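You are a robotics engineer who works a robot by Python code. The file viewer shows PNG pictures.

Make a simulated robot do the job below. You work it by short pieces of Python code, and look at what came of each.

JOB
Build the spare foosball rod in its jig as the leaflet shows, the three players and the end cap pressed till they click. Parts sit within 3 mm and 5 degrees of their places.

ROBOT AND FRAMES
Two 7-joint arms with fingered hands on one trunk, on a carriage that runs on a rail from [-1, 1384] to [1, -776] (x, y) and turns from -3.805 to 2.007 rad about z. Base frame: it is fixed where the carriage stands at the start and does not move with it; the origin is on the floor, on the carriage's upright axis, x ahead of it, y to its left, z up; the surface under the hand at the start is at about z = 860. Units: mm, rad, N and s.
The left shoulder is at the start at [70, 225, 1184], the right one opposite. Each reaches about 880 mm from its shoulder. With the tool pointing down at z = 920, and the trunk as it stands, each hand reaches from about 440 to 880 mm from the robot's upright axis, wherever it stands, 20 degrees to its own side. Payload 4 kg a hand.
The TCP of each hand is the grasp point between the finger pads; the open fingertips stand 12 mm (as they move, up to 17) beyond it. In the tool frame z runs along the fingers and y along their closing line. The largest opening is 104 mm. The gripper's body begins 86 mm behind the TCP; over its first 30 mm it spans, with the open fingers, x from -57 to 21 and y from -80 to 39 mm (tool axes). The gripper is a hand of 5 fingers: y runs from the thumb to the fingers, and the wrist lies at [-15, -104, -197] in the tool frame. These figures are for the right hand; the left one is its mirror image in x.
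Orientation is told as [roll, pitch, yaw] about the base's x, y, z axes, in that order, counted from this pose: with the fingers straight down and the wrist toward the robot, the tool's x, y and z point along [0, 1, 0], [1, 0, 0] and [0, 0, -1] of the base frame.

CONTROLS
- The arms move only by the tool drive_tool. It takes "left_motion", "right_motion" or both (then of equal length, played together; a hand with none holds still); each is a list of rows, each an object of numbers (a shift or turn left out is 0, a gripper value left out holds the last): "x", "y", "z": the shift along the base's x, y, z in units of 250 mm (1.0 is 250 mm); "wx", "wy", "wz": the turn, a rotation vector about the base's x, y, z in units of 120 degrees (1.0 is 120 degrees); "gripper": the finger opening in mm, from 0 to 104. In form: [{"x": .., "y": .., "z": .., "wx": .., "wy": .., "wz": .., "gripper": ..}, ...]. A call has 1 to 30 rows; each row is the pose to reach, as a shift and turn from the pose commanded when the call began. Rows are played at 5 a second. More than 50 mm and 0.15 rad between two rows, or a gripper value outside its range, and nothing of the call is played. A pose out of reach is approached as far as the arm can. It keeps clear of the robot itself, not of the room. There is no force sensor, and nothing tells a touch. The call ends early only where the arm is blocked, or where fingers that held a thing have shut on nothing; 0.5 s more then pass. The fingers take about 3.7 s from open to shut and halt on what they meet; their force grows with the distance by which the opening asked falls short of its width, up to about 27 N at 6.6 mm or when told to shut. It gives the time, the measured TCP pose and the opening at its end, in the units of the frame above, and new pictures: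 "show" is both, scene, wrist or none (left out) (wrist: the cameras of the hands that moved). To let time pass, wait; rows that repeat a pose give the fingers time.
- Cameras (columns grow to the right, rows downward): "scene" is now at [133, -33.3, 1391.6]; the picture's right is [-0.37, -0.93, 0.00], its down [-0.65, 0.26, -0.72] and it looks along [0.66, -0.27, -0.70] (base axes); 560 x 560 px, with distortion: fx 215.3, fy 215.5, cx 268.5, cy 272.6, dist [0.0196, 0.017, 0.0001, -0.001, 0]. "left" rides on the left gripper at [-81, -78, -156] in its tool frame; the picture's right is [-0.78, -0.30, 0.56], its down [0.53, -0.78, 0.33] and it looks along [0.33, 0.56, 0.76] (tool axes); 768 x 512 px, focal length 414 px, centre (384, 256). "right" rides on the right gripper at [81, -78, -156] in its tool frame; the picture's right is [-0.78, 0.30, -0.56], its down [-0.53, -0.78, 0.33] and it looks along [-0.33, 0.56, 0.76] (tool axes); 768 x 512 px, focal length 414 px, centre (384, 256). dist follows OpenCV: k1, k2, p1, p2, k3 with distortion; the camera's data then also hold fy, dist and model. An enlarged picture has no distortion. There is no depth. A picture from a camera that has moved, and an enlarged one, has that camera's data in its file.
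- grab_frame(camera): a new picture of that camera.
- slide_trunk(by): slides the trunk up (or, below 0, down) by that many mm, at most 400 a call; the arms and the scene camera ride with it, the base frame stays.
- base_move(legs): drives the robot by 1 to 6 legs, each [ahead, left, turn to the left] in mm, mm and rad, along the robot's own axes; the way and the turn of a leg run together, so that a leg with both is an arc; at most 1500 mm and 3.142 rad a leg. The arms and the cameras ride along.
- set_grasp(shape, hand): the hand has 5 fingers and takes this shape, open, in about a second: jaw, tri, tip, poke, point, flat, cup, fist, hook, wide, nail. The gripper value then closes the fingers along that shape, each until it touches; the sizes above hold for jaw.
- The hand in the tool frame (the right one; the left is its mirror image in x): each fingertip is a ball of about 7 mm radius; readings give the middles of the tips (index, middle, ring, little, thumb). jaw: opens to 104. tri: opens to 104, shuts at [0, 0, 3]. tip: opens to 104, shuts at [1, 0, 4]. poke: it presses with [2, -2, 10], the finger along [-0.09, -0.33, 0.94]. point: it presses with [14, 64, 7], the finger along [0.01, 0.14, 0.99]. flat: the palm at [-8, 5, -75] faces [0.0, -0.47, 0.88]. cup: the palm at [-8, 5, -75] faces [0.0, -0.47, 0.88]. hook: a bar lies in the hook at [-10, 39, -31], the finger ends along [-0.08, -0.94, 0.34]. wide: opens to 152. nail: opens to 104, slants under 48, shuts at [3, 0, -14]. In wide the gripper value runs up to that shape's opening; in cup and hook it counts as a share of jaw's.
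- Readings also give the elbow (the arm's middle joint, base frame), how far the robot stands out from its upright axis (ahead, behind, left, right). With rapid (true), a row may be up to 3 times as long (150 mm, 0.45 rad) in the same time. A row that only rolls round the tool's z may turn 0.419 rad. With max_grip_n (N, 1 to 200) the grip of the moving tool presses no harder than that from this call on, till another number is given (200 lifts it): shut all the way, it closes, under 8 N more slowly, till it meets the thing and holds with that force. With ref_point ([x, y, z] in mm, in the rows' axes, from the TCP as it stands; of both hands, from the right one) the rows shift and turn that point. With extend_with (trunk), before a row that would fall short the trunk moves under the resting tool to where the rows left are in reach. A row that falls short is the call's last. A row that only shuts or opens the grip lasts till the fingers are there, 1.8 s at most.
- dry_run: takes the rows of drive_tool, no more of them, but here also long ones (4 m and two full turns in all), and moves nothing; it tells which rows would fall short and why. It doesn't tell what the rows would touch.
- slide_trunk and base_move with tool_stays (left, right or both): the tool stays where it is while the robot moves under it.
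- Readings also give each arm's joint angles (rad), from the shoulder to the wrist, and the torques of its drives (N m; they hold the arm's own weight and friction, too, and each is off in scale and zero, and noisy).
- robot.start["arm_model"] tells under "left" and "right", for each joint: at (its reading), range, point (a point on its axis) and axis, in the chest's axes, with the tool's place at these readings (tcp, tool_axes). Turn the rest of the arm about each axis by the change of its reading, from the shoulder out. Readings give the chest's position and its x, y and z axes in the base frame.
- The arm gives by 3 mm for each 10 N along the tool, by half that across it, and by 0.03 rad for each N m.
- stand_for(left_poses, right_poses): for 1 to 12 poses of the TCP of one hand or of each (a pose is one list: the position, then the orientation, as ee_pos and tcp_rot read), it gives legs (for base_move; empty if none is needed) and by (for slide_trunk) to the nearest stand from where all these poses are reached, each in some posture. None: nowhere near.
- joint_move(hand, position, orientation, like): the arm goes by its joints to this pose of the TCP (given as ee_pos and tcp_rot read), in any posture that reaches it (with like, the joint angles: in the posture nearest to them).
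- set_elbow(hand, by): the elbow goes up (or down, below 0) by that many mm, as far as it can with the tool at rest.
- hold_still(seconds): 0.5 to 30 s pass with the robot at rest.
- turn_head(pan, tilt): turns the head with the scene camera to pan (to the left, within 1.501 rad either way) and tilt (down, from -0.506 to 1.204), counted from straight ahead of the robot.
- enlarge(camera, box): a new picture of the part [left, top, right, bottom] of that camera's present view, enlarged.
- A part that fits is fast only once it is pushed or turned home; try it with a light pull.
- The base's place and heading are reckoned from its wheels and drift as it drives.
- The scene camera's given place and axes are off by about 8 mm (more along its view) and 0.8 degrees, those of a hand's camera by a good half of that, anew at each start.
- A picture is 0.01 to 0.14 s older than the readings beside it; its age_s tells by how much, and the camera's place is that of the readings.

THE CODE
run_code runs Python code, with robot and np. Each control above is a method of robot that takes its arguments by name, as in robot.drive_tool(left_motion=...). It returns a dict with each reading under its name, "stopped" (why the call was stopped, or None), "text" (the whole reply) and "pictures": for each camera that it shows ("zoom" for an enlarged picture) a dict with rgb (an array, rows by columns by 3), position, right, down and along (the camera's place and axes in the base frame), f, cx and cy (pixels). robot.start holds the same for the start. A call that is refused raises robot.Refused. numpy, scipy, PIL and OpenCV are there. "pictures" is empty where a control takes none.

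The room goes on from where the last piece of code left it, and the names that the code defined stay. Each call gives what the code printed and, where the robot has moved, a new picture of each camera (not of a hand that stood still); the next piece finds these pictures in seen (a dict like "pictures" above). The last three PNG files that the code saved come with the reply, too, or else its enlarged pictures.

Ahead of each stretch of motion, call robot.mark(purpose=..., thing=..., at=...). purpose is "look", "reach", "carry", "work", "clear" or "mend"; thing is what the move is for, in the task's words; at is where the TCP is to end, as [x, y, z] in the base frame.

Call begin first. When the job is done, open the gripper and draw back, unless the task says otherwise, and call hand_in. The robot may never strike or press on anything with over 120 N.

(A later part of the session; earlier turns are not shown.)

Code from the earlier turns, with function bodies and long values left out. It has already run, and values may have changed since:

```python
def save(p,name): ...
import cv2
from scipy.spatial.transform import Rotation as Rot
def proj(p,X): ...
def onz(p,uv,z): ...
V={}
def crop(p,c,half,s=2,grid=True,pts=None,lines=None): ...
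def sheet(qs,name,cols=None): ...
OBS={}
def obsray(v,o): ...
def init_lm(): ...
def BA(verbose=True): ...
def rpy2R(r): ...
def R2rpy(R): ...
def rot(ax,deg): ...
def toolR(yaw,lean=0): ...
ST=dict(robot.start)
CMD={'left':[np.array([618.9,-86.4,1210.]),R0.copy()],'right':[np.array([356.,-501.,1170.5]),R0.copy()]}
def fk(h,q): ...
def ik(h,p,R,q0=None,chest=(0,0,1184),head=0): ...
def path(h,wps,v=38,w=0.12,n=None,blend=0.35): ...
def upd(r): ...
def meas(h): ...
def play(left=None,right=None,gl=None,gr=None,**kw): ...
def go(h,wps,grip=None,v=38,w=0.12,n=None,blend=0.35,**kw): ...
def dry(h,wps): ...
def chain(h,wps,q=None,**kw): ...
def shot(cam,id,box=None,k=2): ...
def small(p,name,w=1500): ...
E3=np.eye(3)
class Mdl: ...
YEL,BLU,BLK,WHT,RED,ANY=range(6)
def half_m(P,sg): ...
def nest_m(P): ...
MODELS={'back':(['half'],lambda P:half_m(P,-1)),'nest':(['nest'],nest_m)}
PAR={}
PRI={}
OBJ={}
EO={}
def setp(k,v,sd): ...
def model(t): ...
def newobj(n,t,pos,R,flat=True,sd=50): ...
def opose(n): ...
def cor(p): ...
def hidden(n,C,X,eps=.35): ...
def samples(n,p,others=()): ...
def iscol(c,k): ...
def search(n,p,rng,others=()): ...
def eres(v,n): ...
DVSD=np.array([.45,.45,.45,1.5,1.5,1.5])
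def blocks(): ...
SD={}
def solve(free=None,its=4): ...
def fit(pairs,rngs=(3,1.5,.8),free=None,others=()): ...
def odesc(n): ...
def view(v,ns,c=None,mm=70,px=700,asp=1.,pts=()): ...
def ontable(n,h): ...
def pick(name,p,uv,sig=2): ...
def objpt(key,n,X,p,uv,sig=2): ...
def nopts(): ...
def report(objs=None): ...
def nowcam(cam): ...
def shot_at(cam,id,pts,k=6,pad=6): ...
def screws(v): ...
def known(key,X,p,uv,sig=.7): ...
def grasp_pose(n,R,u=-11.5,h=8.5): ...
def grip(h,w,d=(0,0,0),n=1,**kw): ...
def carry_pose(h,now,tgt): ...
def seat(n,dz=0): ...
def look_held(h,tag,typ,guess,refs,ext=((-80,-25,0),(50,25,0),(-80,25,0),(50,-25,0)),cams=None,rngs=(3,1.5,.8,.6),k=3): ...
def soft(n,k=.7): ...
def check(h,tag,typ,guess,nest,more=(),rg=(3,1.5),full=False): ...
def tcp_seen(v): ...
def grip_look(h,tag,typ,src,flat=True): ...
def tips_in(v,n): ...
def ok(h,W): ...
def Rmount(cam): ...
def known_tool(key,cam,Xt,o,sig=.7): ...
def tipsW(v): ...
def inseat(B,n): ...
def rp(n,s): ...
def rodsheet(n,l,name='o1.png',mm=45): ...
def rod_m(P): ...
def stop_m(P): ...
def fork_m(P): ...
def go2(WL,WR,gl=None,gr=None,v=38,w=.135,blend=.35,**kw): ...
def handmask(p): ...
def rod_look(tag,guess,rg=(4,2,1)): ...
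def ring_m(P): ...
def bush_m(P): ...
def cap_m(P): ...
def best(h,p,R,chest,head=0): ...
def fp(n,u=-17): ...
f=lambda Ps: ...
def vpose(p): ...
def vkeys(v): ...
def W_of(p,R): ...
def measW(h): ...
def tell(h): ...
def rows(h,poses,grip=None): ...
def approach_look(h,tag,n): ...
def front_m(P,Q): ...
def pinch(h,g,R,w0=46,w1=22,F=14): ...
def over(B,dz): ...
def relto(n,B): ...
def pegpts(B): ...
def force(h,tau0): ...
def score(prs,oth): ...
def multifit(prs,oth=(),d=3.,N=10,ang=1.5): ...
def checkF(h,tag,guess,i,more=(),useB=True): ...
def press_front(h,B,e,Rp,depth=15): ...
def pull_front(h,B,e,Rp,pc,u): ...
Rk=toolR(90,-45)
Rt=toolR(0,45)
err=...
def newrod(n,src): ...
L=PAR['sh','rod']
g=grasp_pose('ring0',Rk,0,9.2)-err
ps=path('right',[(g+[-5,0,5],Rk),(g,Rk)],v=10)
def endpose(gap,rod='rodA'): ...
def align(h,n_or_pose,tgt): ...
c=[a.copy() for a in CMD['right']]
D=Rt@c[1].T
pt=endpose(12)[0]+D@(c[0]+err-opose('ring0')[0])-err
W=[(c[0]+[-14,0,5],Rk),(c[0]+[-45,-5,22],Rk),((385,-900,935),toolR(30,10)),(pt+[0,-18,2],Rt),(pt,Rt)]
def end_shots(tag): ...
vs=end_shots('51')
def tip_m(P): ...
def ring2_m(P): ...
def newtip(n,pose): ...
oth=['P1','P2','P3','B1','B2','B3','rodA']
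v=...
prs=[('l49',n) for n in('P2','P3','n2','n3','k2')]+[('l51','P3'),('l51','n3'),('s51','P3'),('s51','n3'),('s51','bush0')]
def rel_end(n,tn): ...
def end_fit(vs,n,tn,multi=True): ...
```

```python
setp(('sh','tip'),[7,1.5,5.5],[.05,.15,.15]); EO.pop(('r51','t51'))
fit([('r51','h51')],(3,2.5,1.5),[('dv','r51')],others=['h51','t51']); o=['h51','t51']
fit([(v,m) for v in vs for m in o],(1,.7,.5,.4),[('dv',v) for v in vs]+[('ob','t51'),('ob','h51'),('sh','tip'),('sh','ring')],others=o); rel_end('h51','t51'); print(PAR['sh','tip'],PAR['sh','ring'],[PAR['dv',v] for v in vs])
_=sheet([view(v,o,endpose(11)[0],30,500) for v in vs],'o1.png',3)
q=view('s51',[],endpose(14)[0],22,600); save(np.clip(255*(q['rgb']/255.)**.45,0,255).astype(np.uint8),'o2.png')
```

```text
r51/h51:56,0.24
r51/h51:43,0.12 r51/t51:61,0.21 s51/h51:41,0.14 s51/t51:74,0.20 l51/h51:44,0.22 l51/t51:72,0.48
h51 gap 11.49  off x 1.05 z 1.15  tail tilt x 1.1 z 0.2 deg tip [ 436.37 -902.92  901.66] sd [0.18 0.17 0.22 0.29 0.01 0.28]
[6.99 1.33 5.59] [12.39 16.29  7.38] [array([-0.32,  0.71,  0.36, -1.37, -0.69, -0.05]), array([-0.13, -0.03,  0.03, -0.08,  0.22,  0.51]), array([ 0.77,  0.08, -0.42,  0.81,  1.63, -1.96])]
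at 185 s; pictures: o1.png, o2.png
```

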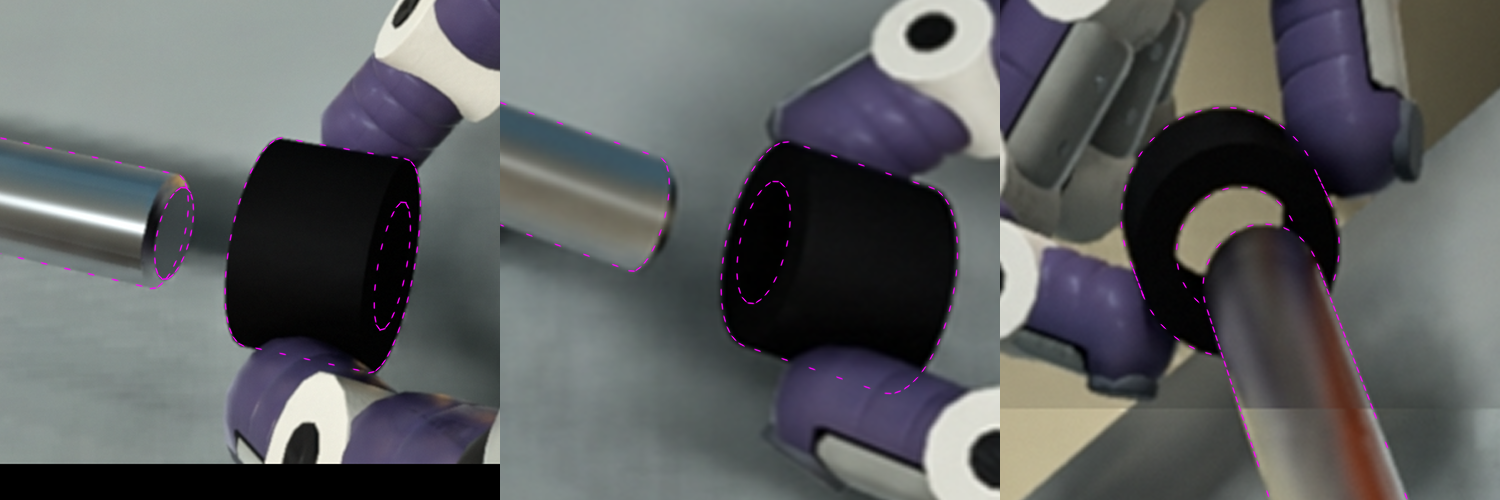

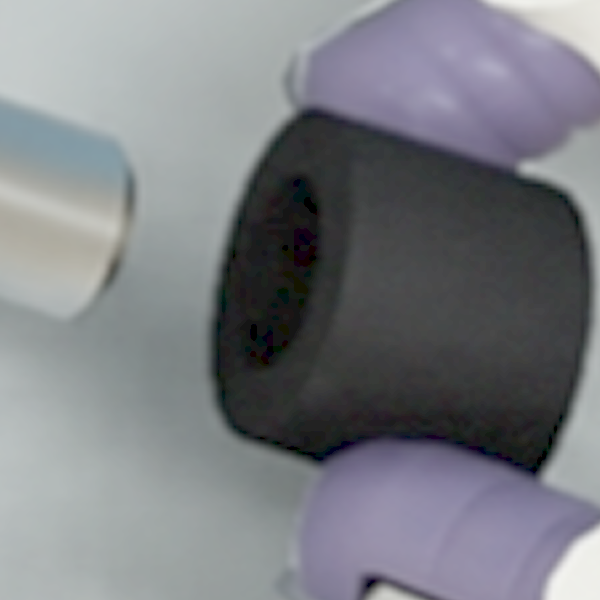

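```python
def tgt(tn,gap): t,R=opose(tn); return t+R[:,2]*gap,R[:,2]
tau0=np.array(ST['right_joint torques'])
play(right=[align('right','h51',tgt('t51',g)) for g in(8.5,5.5,2.5,0,-2.3,-4.6,-7)]); print('force',force('right',tau0))
def end_check(tag,typ,gap,prev):
    vs=end_shots(tag); n,tn='h'+tag,'t'+tag; newtip(tn,opose('t'+prev)); PAR['dv',vs[2]]=PAR['dv','l'+prev].copy()
    newobj(n,typ,tgt(tn,gap)[0],opose(tn)[1],flat=False); PRI['ob',n][1][4]=.01
    oth=['P3','B3','rodA']; fit([(vs[2],'P3'),(vs[2],'n3'),(vs[1],'P3'),(vs[1],'n3')],(2.5,1.5,.8),[('dv',v) for v in vs],others=oth)
    o=[n,tn]; fit([(v,m) for v in vs for m in o],(3,2.5,2,1.5),[('dv',v) for v in vs]+[('ob',tn),('ob',n)],others=o)
    return end_fit(vs,n,tn)
_=end_check('52','ring2',-6.5,'51')
```

```text
right t 186.4 pos [ 436.24 -908.74  905.  ] err [0.41 0.24 1.42] rot err [ 0.07 -0.23  0.06] grip 22.4
  q [ 0.88  1.05 -1.29  2.16  0.86 -0.52  1.33] tau [ 8.03  4.78  9.11  5.03 -0.27  0.9  -0.16] elbow [110.8, -1293.3, 1071.3] chest [0.7, -749.3, 1185.5]
  tips [[0.0, 18.1, 4.9], [-8.0, -2.0, -56.4], [-25.9, -3.5, -64.5], [-37.0, -6.7, -69.4], [1.4, -18.1, 2.4]]
force [-0.9   1.    0.03]
l52/P3:117,0.34 l52/n3:21,0.20 s52/P3:114,0.30 s52/n3:25,0.86
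r52/h52:52,0.24 r52/t52:34,0.98 s52/h52:40,0.16 s52/t52:60,0.14 l52/h52:38,0.26 l52/t52:59,0.33
r52/t52:34,0.99 s52/t52:60,0.14 l52/t52:59,0.34
scores [111. 111. 111. 111. 111. 111. 111.]
r52/h52:43,0.12 r52/t52:34,0.83 s52/h52:39,0.14 s52/t52:60,0.17 l52/h52:37,0.28 l52/t52:59,0.29
h52 gap -6.26  off x 0.11 z 0.70  tail tilt x -1.8 z 0.8 deg tip [ 436.34 -902.92  901.29] sd [0.2  0.24 0.25 0.32 0.01 0.3 ]
at 186 s; pictures: scene, right, o1.png
```

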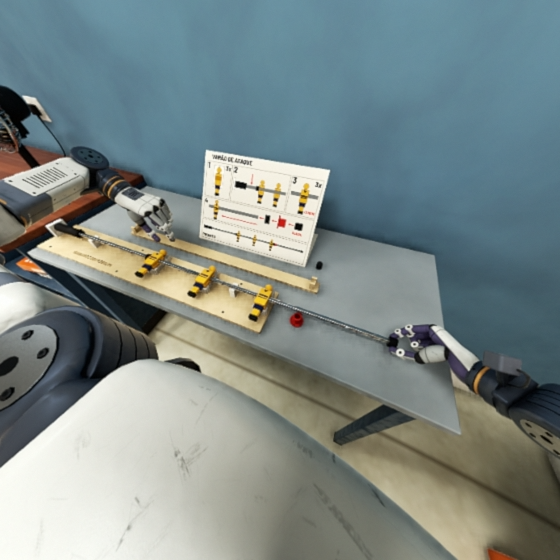

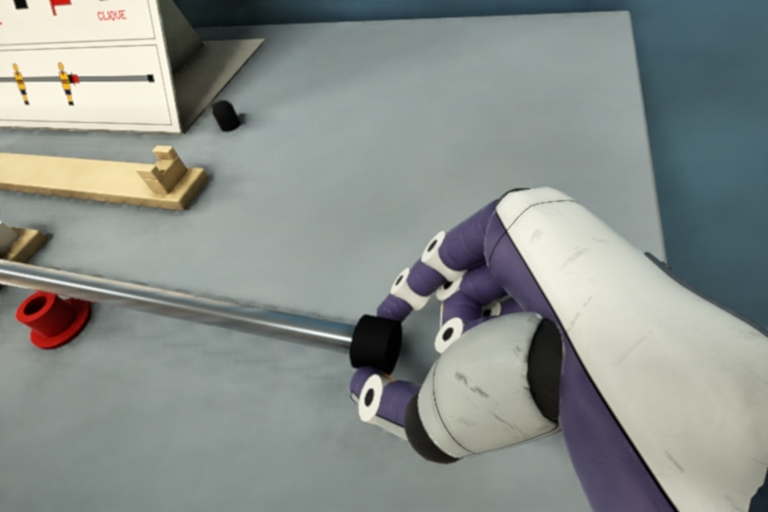

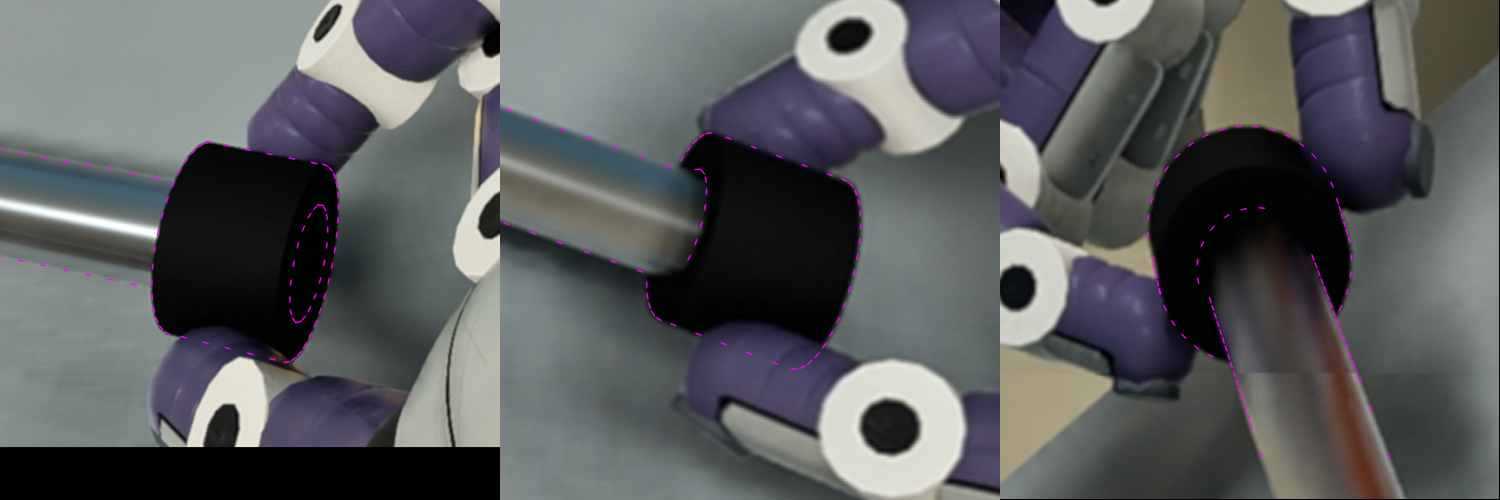

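```python
PINCH=np.array([.3,0,3.5]); ax=-opose('t51')[1][:,2]
def slide_poses(c,l):
    P0=c[0]+c[1]@PINCH; out=[]
    for s,a,*d in l:
        R=rot('x',-a)@c[1]; out.append((P0+ax*s+(np.array(d) if d else 0)-R@PINCH,R))
    return out
c0=[a.copy() for a in CMD['right']]; tau0=np.array(ST['right_joint torques'])
robot.mark(purpose='work',thing='black ring',at=[436,-602,905])
play(right=slide_poses(c0,[(s,a,0,0,-.5) for s,a in((4,0),(9,0),(15,2),(21,7),(28,13),(37,19),(50,24),(68,25),(90,25),(112,25),(128,25))]))
def mid_check(tag,typ,y,extra=()):
    vs=['r'+tag,'s'+tag,'l'+tag]; n='h'+tag; rn='rod'+tag; c=np.array([436,y,902.])
    handmask(shot('right',vs[0],[130,150,514,406],k=2)); V[vs[0]]['mask']=cv2.erode(V[vs[0]]['mask'],np.ones((150,150),np.uint8))
    shot_at('scene',vs[1],[(436,-930,900),(480,-900,930),(350,-560,870),(480,-560,920)]); shot('left',vs[2],[345,55,480,225],k=6)
    for v in vs: setp(('dv',v),np.zeros(6),DVSD)
    PAR['dv',vs[2]]=PAR['dv','l51'].copy(); newrod(rn,'rodA'); newobj(n,typ,c,opose('rodA')[1],flat=False); PRI['ob',n][1][4]=.01; PRI['ob',rn][1][3]=.2
    oth=['P3','B3',rn,n]+list(extra); fr=[('dv',v) for v in vs]; ref=[(v,m) for v in vs for m in('P3','n3')+tuple(extra)]
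    fit(ref,(2.5,1.5,.8),fr,others=oth); multifit([(v,n) for v in vs],oth,d=2.5,N=7)
    fit(ref+[(v,m) for v in vs for m in(n,rn)],(2,1.2,.7),fr+[('ob',n),('ob',rn)]+[('ob',m) for m in extra if m[0]=='R'],others=oth)
    t=opose(n)[0]; odesc(n); print('rod there',rp(rn,opose(rn)[0][1]-t[1]),'gap to player %.2f'%(opose('P3')[0][1]-16-t[1]),'tips',tips_in(vs[0],n).ravel())
    return sheet([view(v,[n,rn,'P3']+list(extra),t,45,500) for v in vs],'o1.png',3)
_=mid_check('53','ring2',opose('h52')[0][1]+128,['bush0'])
```

```text
right t 189.1 pos [ 434.95 -779.74  902.8 ] err [-0.85  0.04 -1.13] rot err [-0.03 -0.05 -0.21] grip 21.6
  q [ 1.04  0.47 -1.4   2.17  0.51 -1.37  1.57] tau [10.96  0.06  9.44  4.76 -0.58  0.47 -0.21] elbow [266.0, -1168.9, 1025.9] chest [1.7, -748.8, 1184.9]
  tips [[1.5, 17.1, 3.9], [-8.1, -2.6, -57.3], [-25.9, -3.5, -64.5], [-37.0, -6.7, -69.4], [0.3, -17.6, 1.5]]
r53/P3:none r53/n3:none r53/bush0:54,0.18 s53/P3:113,0.25 s53/n3:26,0.71 s53/bush0:84,0.12 l53/P3:117,0.38 l53/n3:22,0.25 l53/bush0:36,0.14
scores [76. 76. 76. 76. 76. 76. 76.]
r53/P3:none r53/n3:none r53/bush0:54,0.16 s53/P3:113,0.29 s53/n3:26,0.71 s53/bush0:84,0.13 l53/P3:115,0.38 l53/n3:21,0.27 l53/bush0:38,0.12 r53/h53:19,0.25 r53/rod53:18,0.48 s53/h53:28,0.27 s53/rod53:45,0.38 l53/h53:37,0.15 l53/rod53:56,0.40
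h53 [ 435.94 -767.87  901.51] rpy [87.13  0.02  0.75] +- [0.1  0.09 0.13 0.44 0.01 0.33]
rod there [ 436.32 -767.87  901.85] gap to player 177.16 tips [ 16.86  -1.89   8.6  -17.9   -0.43   9.5 ]
at 189 s; pictures: scene, right, o1.png
```

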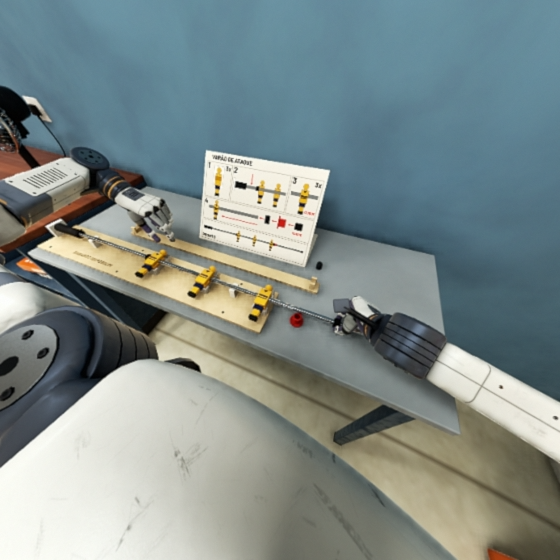

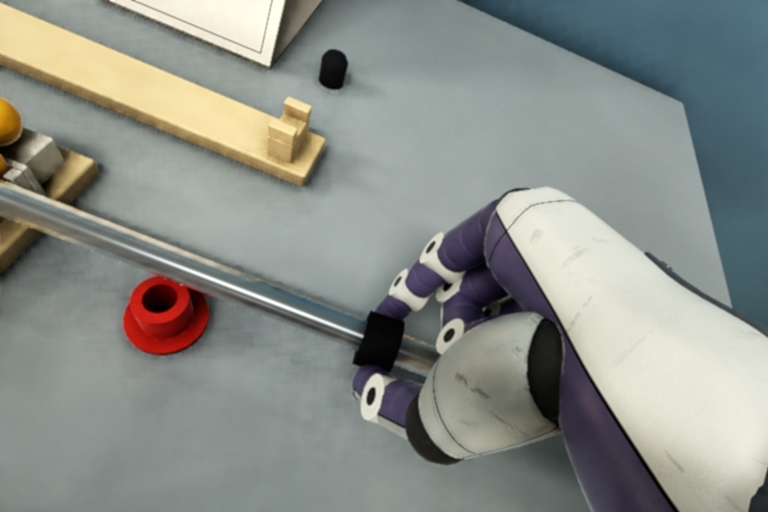

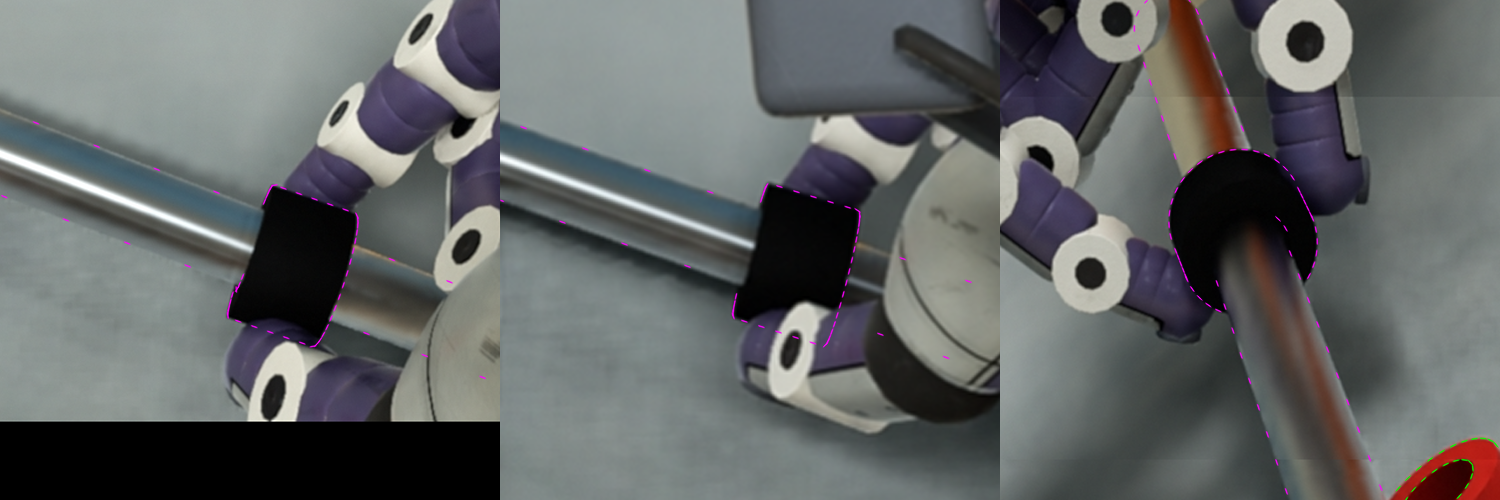

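```python
c0=[a.copy() for a in CMD['right']]
play(right=slide_poses(c0,[(s,a,.4,0,.6) for s,a in((8,-1),(25,-2),(48,-3),(72,-3),(96,-3),(120,-3),(142,-3),(158,-3),(168,-3),(173.5,-3),(176.3,-3))]))
_=mid_check('54','ring2',-592,['bush0'])
```

```text
right t 191.8 pos [ 436.02 -603.84  904.8 ] err [-0.12 -0.2   0.45] rot err [-0.16 -0.04 -0.02] grip 20.9
  q [ 1.09 -0.04 -1.51  1.83  0.43 -1.44  1.76] tau [11.27 -3.87 10.75  5.37 -0.84  0.5  -0.12] elbow [328.1, -1008.0, 1028.4] chest [0.1, -748.7, 1183.8]
  tips [[1.5, 17.1, 3.9], [-8.1, -2.6, -57.3], [-25.9, -3.5, -64.5], [-36.7, -5.2, -70.3], [1.1, -17.5, 2.0]]
r54/P3:82,0.36 r54/n3:16,0.83 r54/bush0:none s54/P3:96,0.23 s54/n3:13,0.36 s54/bush0:none l54/P3:118,0.34 l54/n3:18,0.28 l54/bush0:12,0.21
scores [25. 22. 27. 20. 31. 25. 22.]
r54/P3:82,0.43 r54/n3:16,0.72 r54/bush0:none s54/P3:96,0.22 s54/n3:13,0.34 s54/bush0:none l54/P3:117,0.28 l54/n3:16,0.27 l54/bush0:15,0.17 r54/h54:13,0.35 r54/rod54:13,0.47 s54/h54:22,1.49 s54/rod54:23,1.19 l54/h54:12,0.30 l54/rod54:43,0.54
h54 [ 434.14 -593.46  907.17] rpy [111.93  -2.26  11.51] +- [0.21 0.12 0.41 1.4  0.01 0.77]
rod there [ 436.48 -593.46  901.29] gap to player 2.75 tips [ 17.43  -2.02  11.4  -16.51  -1.92   4.4 ]
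at 192 s; pictures: scene, right, o1.png
```

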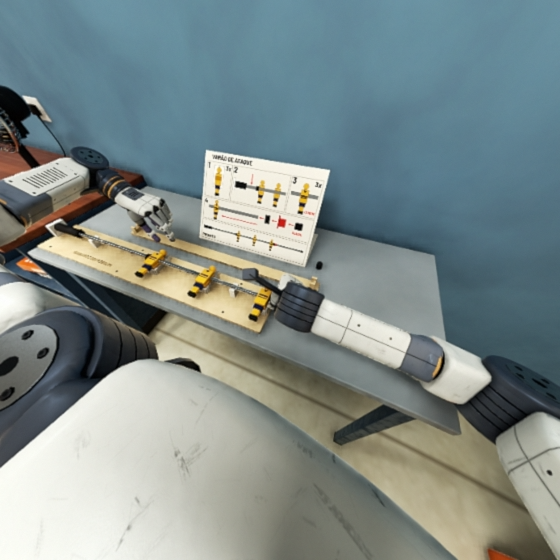

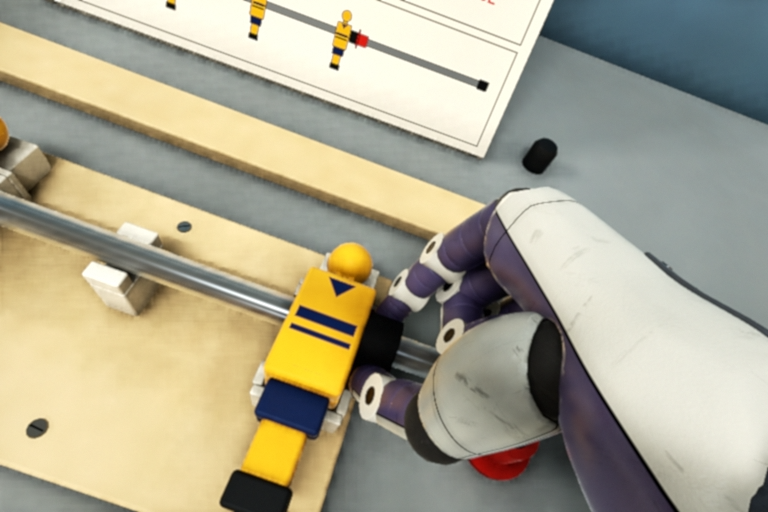

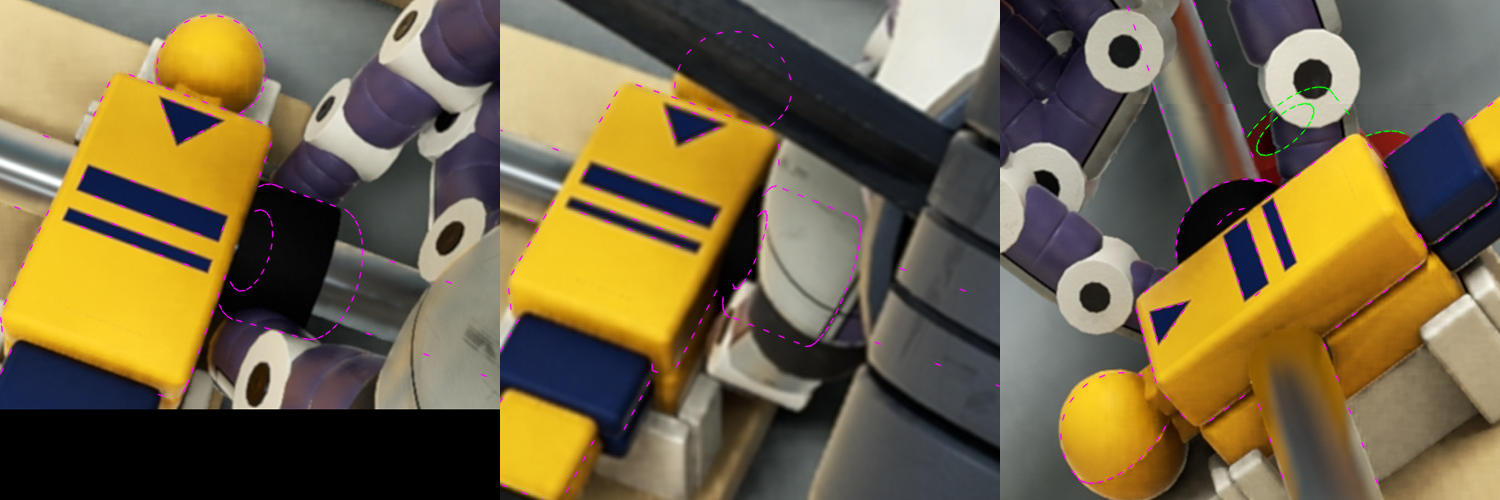

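```python
def drop(*ns):
    for n in ns:
        for k in [k for k in EO if k[1]==n]: del EO[k]
drop('h54','rod54')
def onrod(n,typ,y,rod='rodA'):
    newobj(n,typ,rp(rod,opose(rod)[0][1]-y)-[0,0,.3],opose(rod)[1],flat=False); PRI['ob',n][1][:]=[.2,20,.2,.3,.01,.3]
onrod('R54','ring',-592); fit([('r54','R54'),('l54','R54')],(2,1,.6),'obj',others=['P3','B3','rodA']); print('gap',opose('P3')[0][1]-16-opose('R54')[0][1])
c=[a.copy() for a in CMD['right']]; gb=grasp_pose('bush0',Rk,0,15)
W=[(c[0]+[0,-12,42],c[1]),(gb+[-48,0,62],toolR(80,-40)),(gb+[-19,0,19],Rk)]
W2=[(gb,Rk),(gb+[-50,0,18],Rk),((385,-900,935),toolR(30,10)),((435,-935,905),Rt)]
if ok('right',W+W2):
    robot.mark(purpose='clear',thing='black ring',at=W[0][0].tolist())
    grip('right',40)
    robot.mark(purpose='reach',thing='red bearing',at=gb.tolist())
    go('right',W,w=.135,v=30,blend=.3); err=approach_look('right','55','bush0')
```

```text
r54/R54:10,0.56 l54/R54:12,0.26
gap 0.6053242112534463
every row is in reach
right t 193.3 pos [ 436.32 -602.83  906.4 ] err [0.17 0.8  2.05] rot err [-0.16 -0.04 -0.02] grip 40.9
  q [ 1.09 -0.04 -1.51  1.83  0.44 -1.44  1.75] tau [10.27 -3.43  8.99  4.33 -0.65  0.18 -0.18] elbow [328.1, -1008.0, 1028.4] chest [0.1, -748.7, 1183.8]
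  tips [[-0.3, 27.1, 3.7], [-8.6, -3.7, -46.8], [-25.0, -6.4, -56.4], [-36.2, -8.7, -62.4], [0.4, -28.4, 3.1]]
right t 197.5 pos [ 406.97 -677.66  896.8 ] err [ 2.28 -0.55  1.17] rot err [-0.11  0.19  0.17] grip 40.7
  q [ 1.58  0.09 -2.05  2.15  0.21 -0.96  0.64] tau [10.77  0.95  9.06  1.89 -0.61 -0.36 -0.11] elbow [353.2, -1064.1, 1177.1] chest [1.1, -749.1, 1184.1]
  tips [[0.0, 27.3, 3.7], [-8.6, -3.7, -46.8], [-25.0, -6.4, -56.4], [-35.9, -8.2, -61.8], [0.4, -28.4, 3.1]]
r55/bush0:13,0.23
r55/bush0:13,0.22
bush0 [ 425.77 -677.16  859.13] rpy [0. 0. 0.] +- [0.14 0.17 0.13 0.   0.   0.01]
[ 0.02  0.22  0.02 -0.51  0.01 -0.13] err [-0.41  0.76 -0.18] stand [-0.31 -0.23  0.63]
at 197 s; pictures: scene, right, o1.png
```

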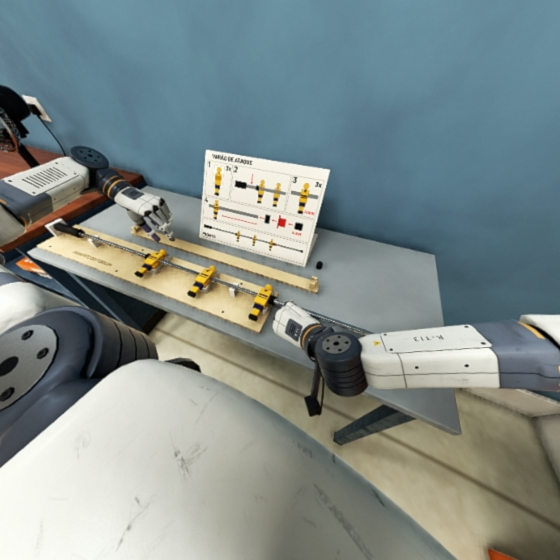

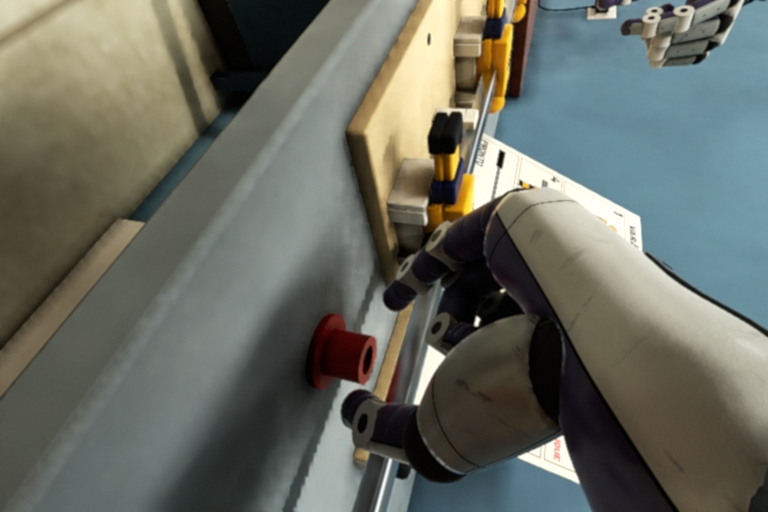

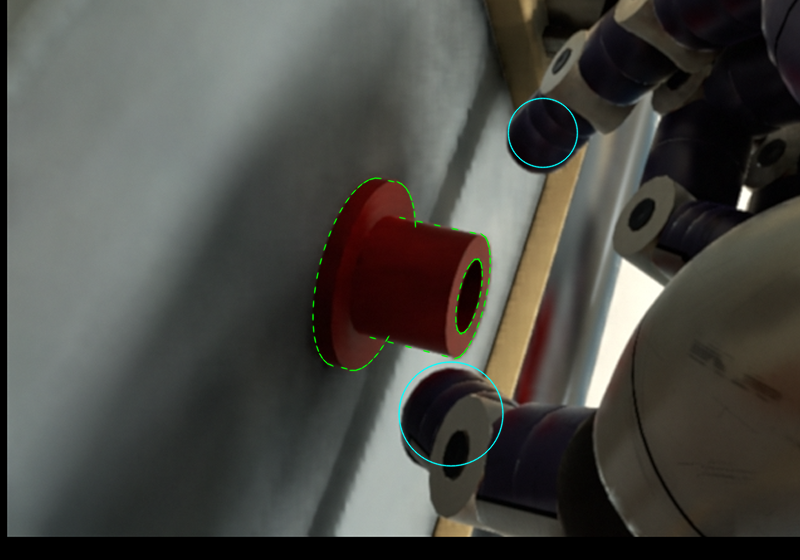

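```python
def iscol(c,k):
    r,g,b=c[...,0],c[...,1],c[...,2]
    return [(r>70)&(b<.36*r)&(g>.42*r),(b>1.35*r)&(b>1.15*g),c.max(-1)<62,(r>100)&(b>.76*r),(r>28)&(g<.42*r),r>-1][int(k)]
fit([('r55','bush0')],(2,1,.6),[('dv','r55')]); err=tcp_seen('r55')[0]-CMD['right'][0]; print(err)
g=grasp_pose('bush0',Rk,0,15.3)-err+[.7,0,0]
ps=path('right',[(g+[-7,0,5],Rk),(g,Rk)],v=10)
play(right=ps+[ps[-1]],gr=[40]*len(ps)+[14],max_grip_n=12)
v='r56'; shot('right',v,[256,245,510,414],k=3); setp(('dv',v),np.zeros(6),DVSD)
newobj('g56','bush',*opose('bush0'),flat=False); PRI['ob','g56'][1][:]=[1.5,1.5,1.5,3,3,.01]; fit([(v,'g56')],(2.5,1.2,.7),'obj'); odesc('g56')
_=sheet([view(v,['g56'],mm=40,px=700,asp=.7,pts=tipsW(v))],'o1.png'); print(tips_in(v,'g56')); drop('g56')
```

```text
r55/bush0:22,0.19
[-0.54  0.63 -0.11]
right t 200.1 pos [ 425.45 -676.26  877.3 ] err [0.84 1.53 0.34] rot err [-0.    0.31  0.05] grip 12.9
  q [ 1.5   0.12 -2.03  2.06  0.18 -0.9   0.56] tau [10.73  0.24  9.07  2.1  -0.62 -0.21 -0.13] elbow [353.6, -1070.9, 1151.9] chest [0.5, -749.5, 1185.9]
  tips [[1.7, 10.3, 2.5], [-7.8, -3.8, -47.9], [-25.0, -6.4, -56.4], [-35.9, -8.2, -61.8], [-0.6, -13.6, 1.3]]
r56/g56:14,0.61
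g56 [ 424.7  -676.37  858.91] rpy [ 1.77 -9.11 -0.14] +- [0.79 0.45 0.44 0.76 1.75 0.01]
[[  2.39   9.9   14.13]
 [  3.63 -13.91  17.22]]
at 200 s; pictures: scene, right, o1.png
```

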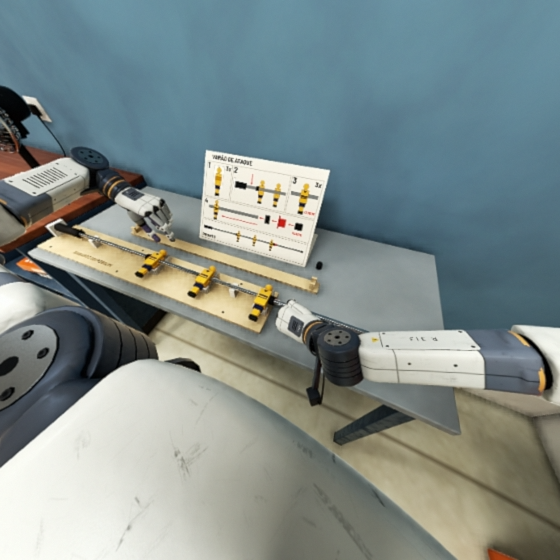

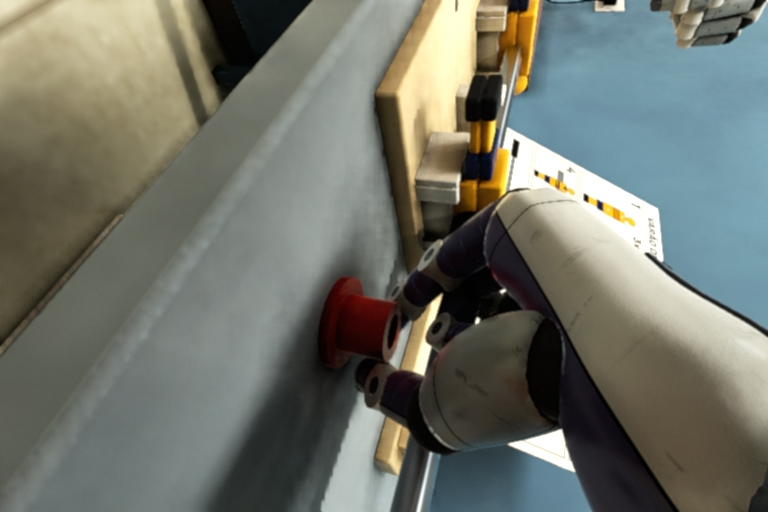

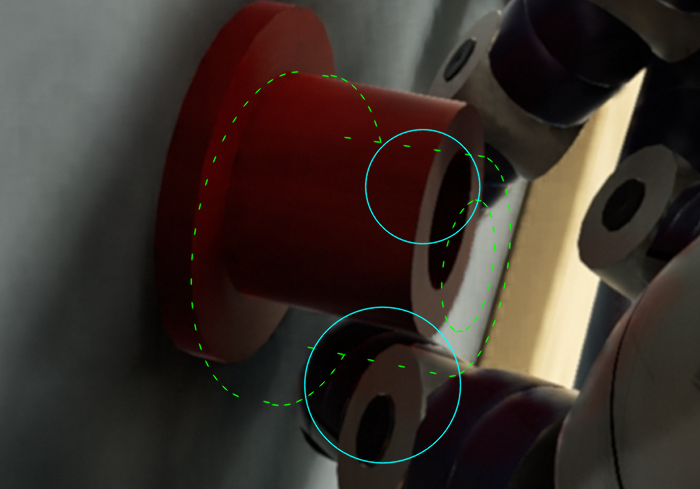

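```python
shot('right','r56',[290,60,546,400],k=3); shot('left','l56',[345,55,480,225],k=6); setp(('dv','l56'),np.zeros(6),DVSD); PAR['dv','l56']=PAR['dv','l51'].copy()
oth=['P3','B3','rodA']; fit([('l56','P3'),('l56','n3'),('r56','n3'),('r56','P3'),('r56','B3')],(2.5,1.5,.8),[('dv','l56'),('dv','r56')],others=oth)
q=cor(V['r56']); X=onz(q,((389-384)*3+q['cx'],(333-256)*3+q['cy']),883.3); print(X)
newobj('bush1','bush',[408,-676,859.3],E3); ontable('bush1',lambda:0); PRI['ob','bush1'][1][5]=.01
multifit([('r56','bush1'),('l56','bush1')],oth,d=4,N=10); odesc('bush1'); print('tcp seen',tcp_seen('r56')[0],'cmd',CMD['right'][0]); print('tips vs old place',tips_in('r56','bush0'),'vs new',tips_in('r56','bush1'))
def br(q,g=.6): q['rgb']=np.clip(255*(q['rgb']/255.)**g,0,255).astype(np.uint8); return q
_=sheet([br(view(v,['bush1'],mm=50,px=750,pts=tipsW('r56'))) for v in('r56','l56')],'o1.png')
```

```text
l56/P3:119,0.34 l56/n3:20,0.25 r56/n3:10,0.52 r56/P3:42,0.78 r56/B3:17,0.25
[ 401.97 -681.4   883.3 ]
scores [25. 15. 24.  7. 24. 24. 24. 24. 25.  6.]
bush1 [ 406.66 -678.13  859.1 ] rpy [ 0. -0.  0.] +- [0.12 0.33 0.05 0.   0.   0.01]
tcp seen [ 423.98 -676.84  876.89] cmd [ 424.6  -677.79  876.96]
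tips vs old place [[ -1.25  10.62  14.78]
 [ -0.45 -13.28  17.27]] vs new [[ 17.87  11.59  14.81]
 [ 18.66 -12.31  17.3 ]]
at 200 s; pictures: o1.png
```

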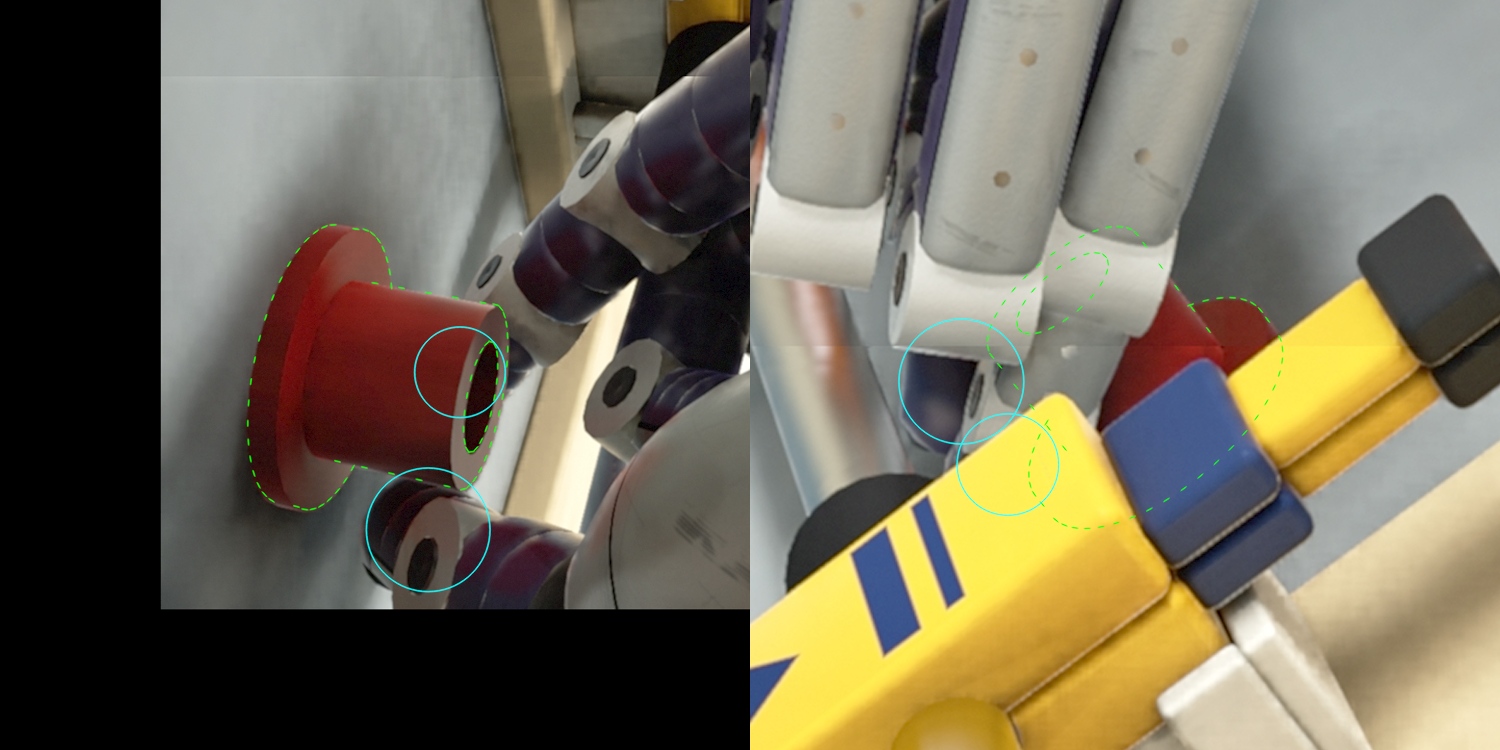

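```python
Rk3=toolR(90,-22); Rt3=toolR(0,68); gb=grasp_pose('bush1',Rk3,0,15.6)+[0,-1,0]; c=[a.copy() for a in CMD['right']]
W=[(c[0]+[-22,0,22],c[1]),(gb+[-14,0,45],Rk3)]
if ok('right',W+[(gb,Rk3),(gb+[-25,0,30],Rk3),((380,-900,940),toolR(30,35)),((436,-945,905),Rt3),((436,-885,902),Rt3),((436,-885,902),toolR(0,20)),((436,-620,902),toolR(0,20))]):
    robot.mark(purpose='mend',thing='red bearing',at=gb.tolist())
    grip('right',44); go('right',W,v=15)
    upd(robot.set_grasp(shape='tri',hand='right'))
    ps=path('right',[(gb+[-9,0,24],Rk3)],n=8); play(right=ps,gr=42)
    err=approach_look('right','57','bush1')
```

```text
every row is in reach
right t 201.1 pos [ 425.45 -676.26  877.3 ] err [0.84 1.53 0.34] rot err [-0.    0.31  0.05] grip 43.1
  q [ 1.5   0.12 -2.03  2.06  0.18 -0.9   0.56] tau [10.8   0.06  9.16  2.33 -0.6  -0.18 -0.11] elbow [353.6, -1070.9, 1151.9] chest [0.5, -749.5, 1185.9]
  tips [[0.0, 29.4, 3.9], [-7.9, -3.8, -46.6], [-25.0, -6.4, -56.4], [-35.9, -8.2, -61.8], [0.2, -30.1, 2.5]]
right t 203.1 pos [ 391.75 -677.49  922.4 ] err [ 0.36  1.64 -0.5 ] rot err [-0.06 -0.   -0.01] grip 43.0
  q [ 1.77  0.13 -1.97  2.06  0.89 -0.62  0.45] tau [10.56  2.28  9.68  0.17 -0.4   0.4  -0.08] elbow [346.4, -1073.2, 1240.8] chest [1.6, -748.3, 1182.6]
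  tips [[0.0, 29.4, 3.9], [-7.9, -3.8, -46.6], [-25.0, -6.4, -56.4], [-35.9, -8.2, -61.8], [0.2, -30.1, 2.5]]
right t 206.2 pos [ 396.55 -677.68  901.7 ] err [ 0.16  1.45 -0.2 ] rot err [-0.06 -0.   -0.01] grip 42.6
  q [ 1.71  0.13 -1.99  2.03  0.83 -0.61  0.45] tau [10.7   1.21  9.29 -0.48 -0.45  0.23 -0.07] elbow [350.5, -1075.2, 1223.2] chest [1.7, -748.5, 1182.6]
  tips [[7.5, 28.3, 3.1], [-9.3, 28.2, 4.6], [-25.0, -7.3, -55.4], [-37.4, -8.3, -61.9], [0.0, -28.7, 2.3]]
r57/bush1:34,0.19
r57/bush1:34,0.16
bush1 [ 406.65 -678.11  859.15] rpy [ 0. -0. -0.] +- [0.19 0.25 0.13 0.   0.   0.01]
[-0.47 -0.12  0.12  0.39 -1.04  0.34] err [-0.19  1.3  -0.62] stand [-0.34 -0.21  0.65]
at 206 s; pictures: scene, right, o1.png
```

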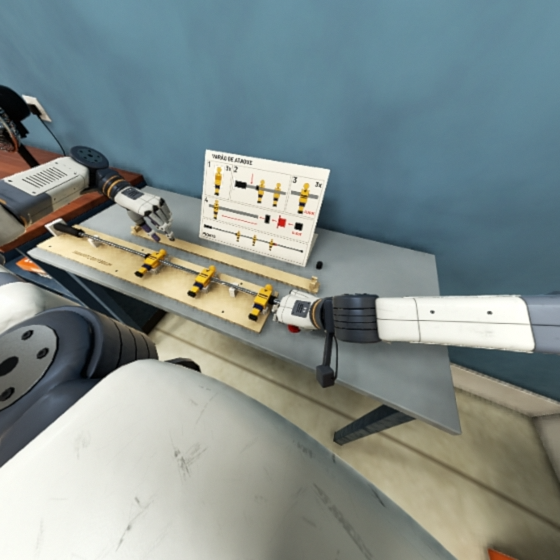

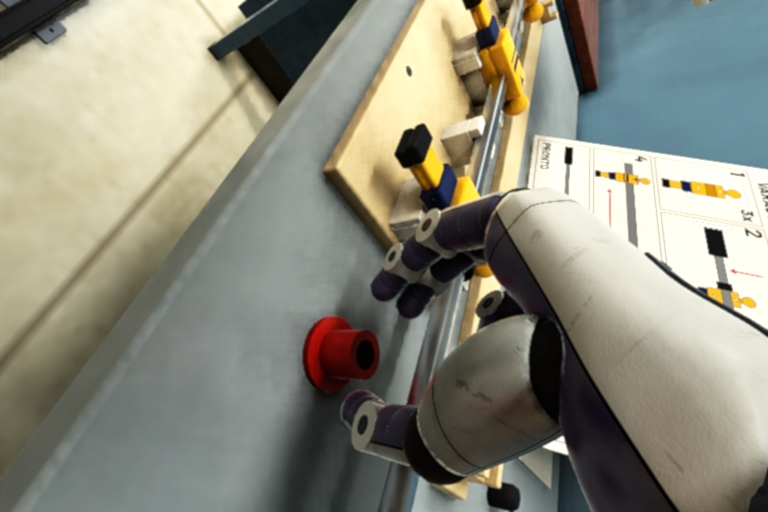

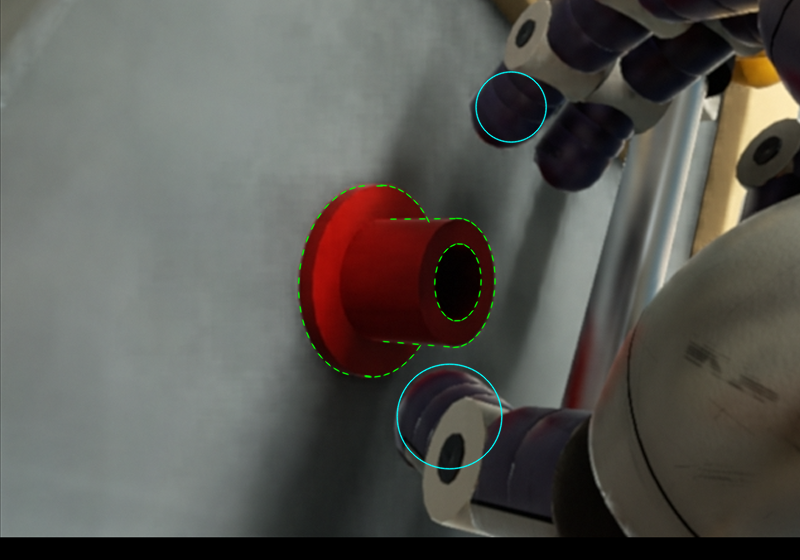

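```python
g=grasp_pose('bush1',Rk3,0,15.6)+[-.3,-.8,0]-err
ps=path('right',[(g+[-3,0,9],Rk3),(g,Rk3)],v=10)
play(right=ps+[ps[-1]],gr=list(np.linspace(42,34,len(ps)))+[14],max_grip_n=10)
v='r58'; shot('right',v,[256,245,510,414],k=3); setp(('dv',v),np.zeros(6),DVSD)
newobj('g58','bush',*opose('bush1'),flat=False); PRI['ob','g58'][1][:]=[1.5,1.5,1.5,10,10,.01]; multifit([(v,'g58')],d=2,N=7); odesc('g58')
_=sheet([br(view(v,['g58'],mm=40,px=700,asp=.7,pts=tipsW(v)))],'o1.png'); print(tips_in(v,'g58')); drop('g58')
```

```text
right t 208.7 pos [ 405.02 -679.95  878.7 ] err [-0.25  0.26  0.17] rot err [-0.06 -0.   -0.01] grip 20.2
  q [ 1.66  0.13 -2.02  1.98  0.79 -0.59  0.43] tau [11.19  1.3   9.46  0.5  -0.39  0.36 -0.12] elbow [352.5, -1074.3, 1202.4] chest [1.7, -748.5, 1182.6]
  tips [[7.2, 12.9, 3.1], [-9.3, 17.1, 3.9], [-25.5, -7.0, -60.1], [-35.4, -8.1, -66.4], [0.0, -15.2, 2.2]]
scores [20. 27. 13. 13. 11. 52.  5.]
g58 [ 410.7  -679.08  862.54] rpy [-3.64 -4.85  0.15] +- [1.15 0.77 1.17 1.53 3.36 0.01]
[[-10.67  12.65  13.12]
 [ -4.11 -15.6   14.34]]
at 209 s; pictures: scene, right, o1.png
```

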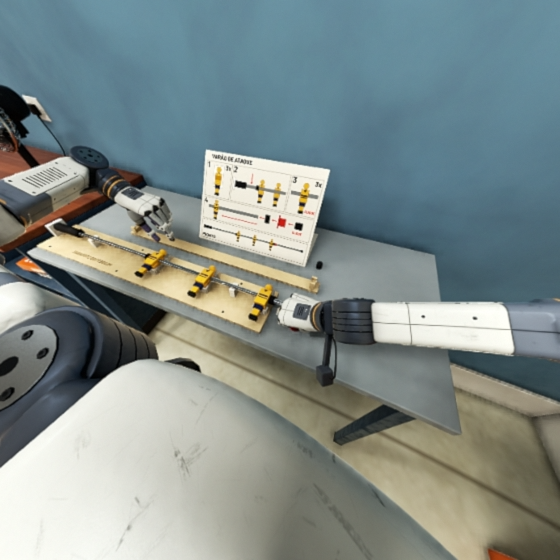

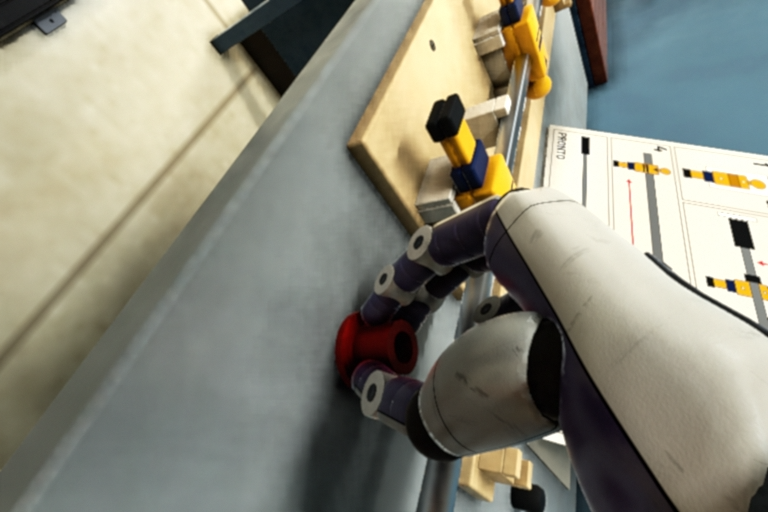

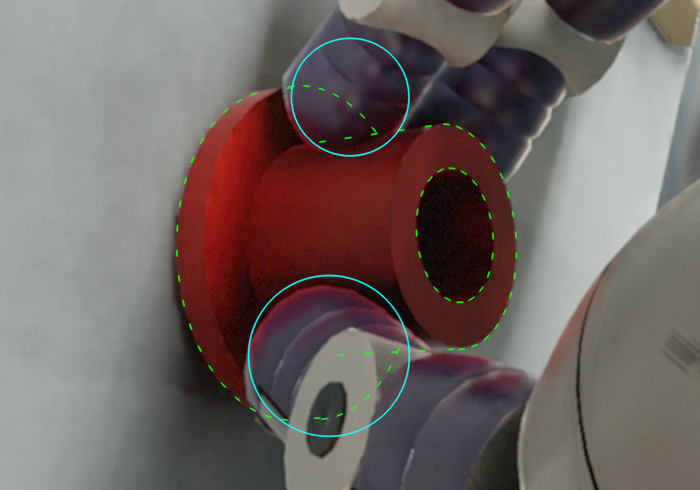

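```python
robot.mark(purpose='carry',thing='red bearing',at=[436,-900,903])
c=CMD['right']; play(right=path('right',[(c[0]+[-22,-45,4],c[1])],n=8))
v='r59'; shot('right',v,[256,245,510,414],k=3); setp(('dv',v),np.zeros(6),DVSD)
a,b=V['r58']['rgb'],V['r59']['rgb']; save(np.clip(255*(np.hstack([a[:512,:760],b[:512,:760]])/255.)**.6,0,255).astype(np.uint8),'o1.png')
```

```text
right t 210.8 pos [ 384.05 -724.26  884.1 ] err [0.78 0.95 1.57] rot err [ 0.11 -0.06  0.11] grip 18.8
  q [ 1.67  0.27 -2.04  2.13  0.71 -0.61  0.45] tau [10.8   0.44  8.87  0.7  -0.31  0.46 -0.18] elbow [337.5, -1118.8, 1206.2] chest [0.3, -749.0, 1184.1]
  tips [[8.9, 12.7, 3.3], [-9.3, 17.1, 3.9], [-25.6, -4.6, -65.9], [-36.3, -5.7, -70.9], [0.0, -15.2, 2.2]]
at 211 s; pictures: scene, right, o1.png
```

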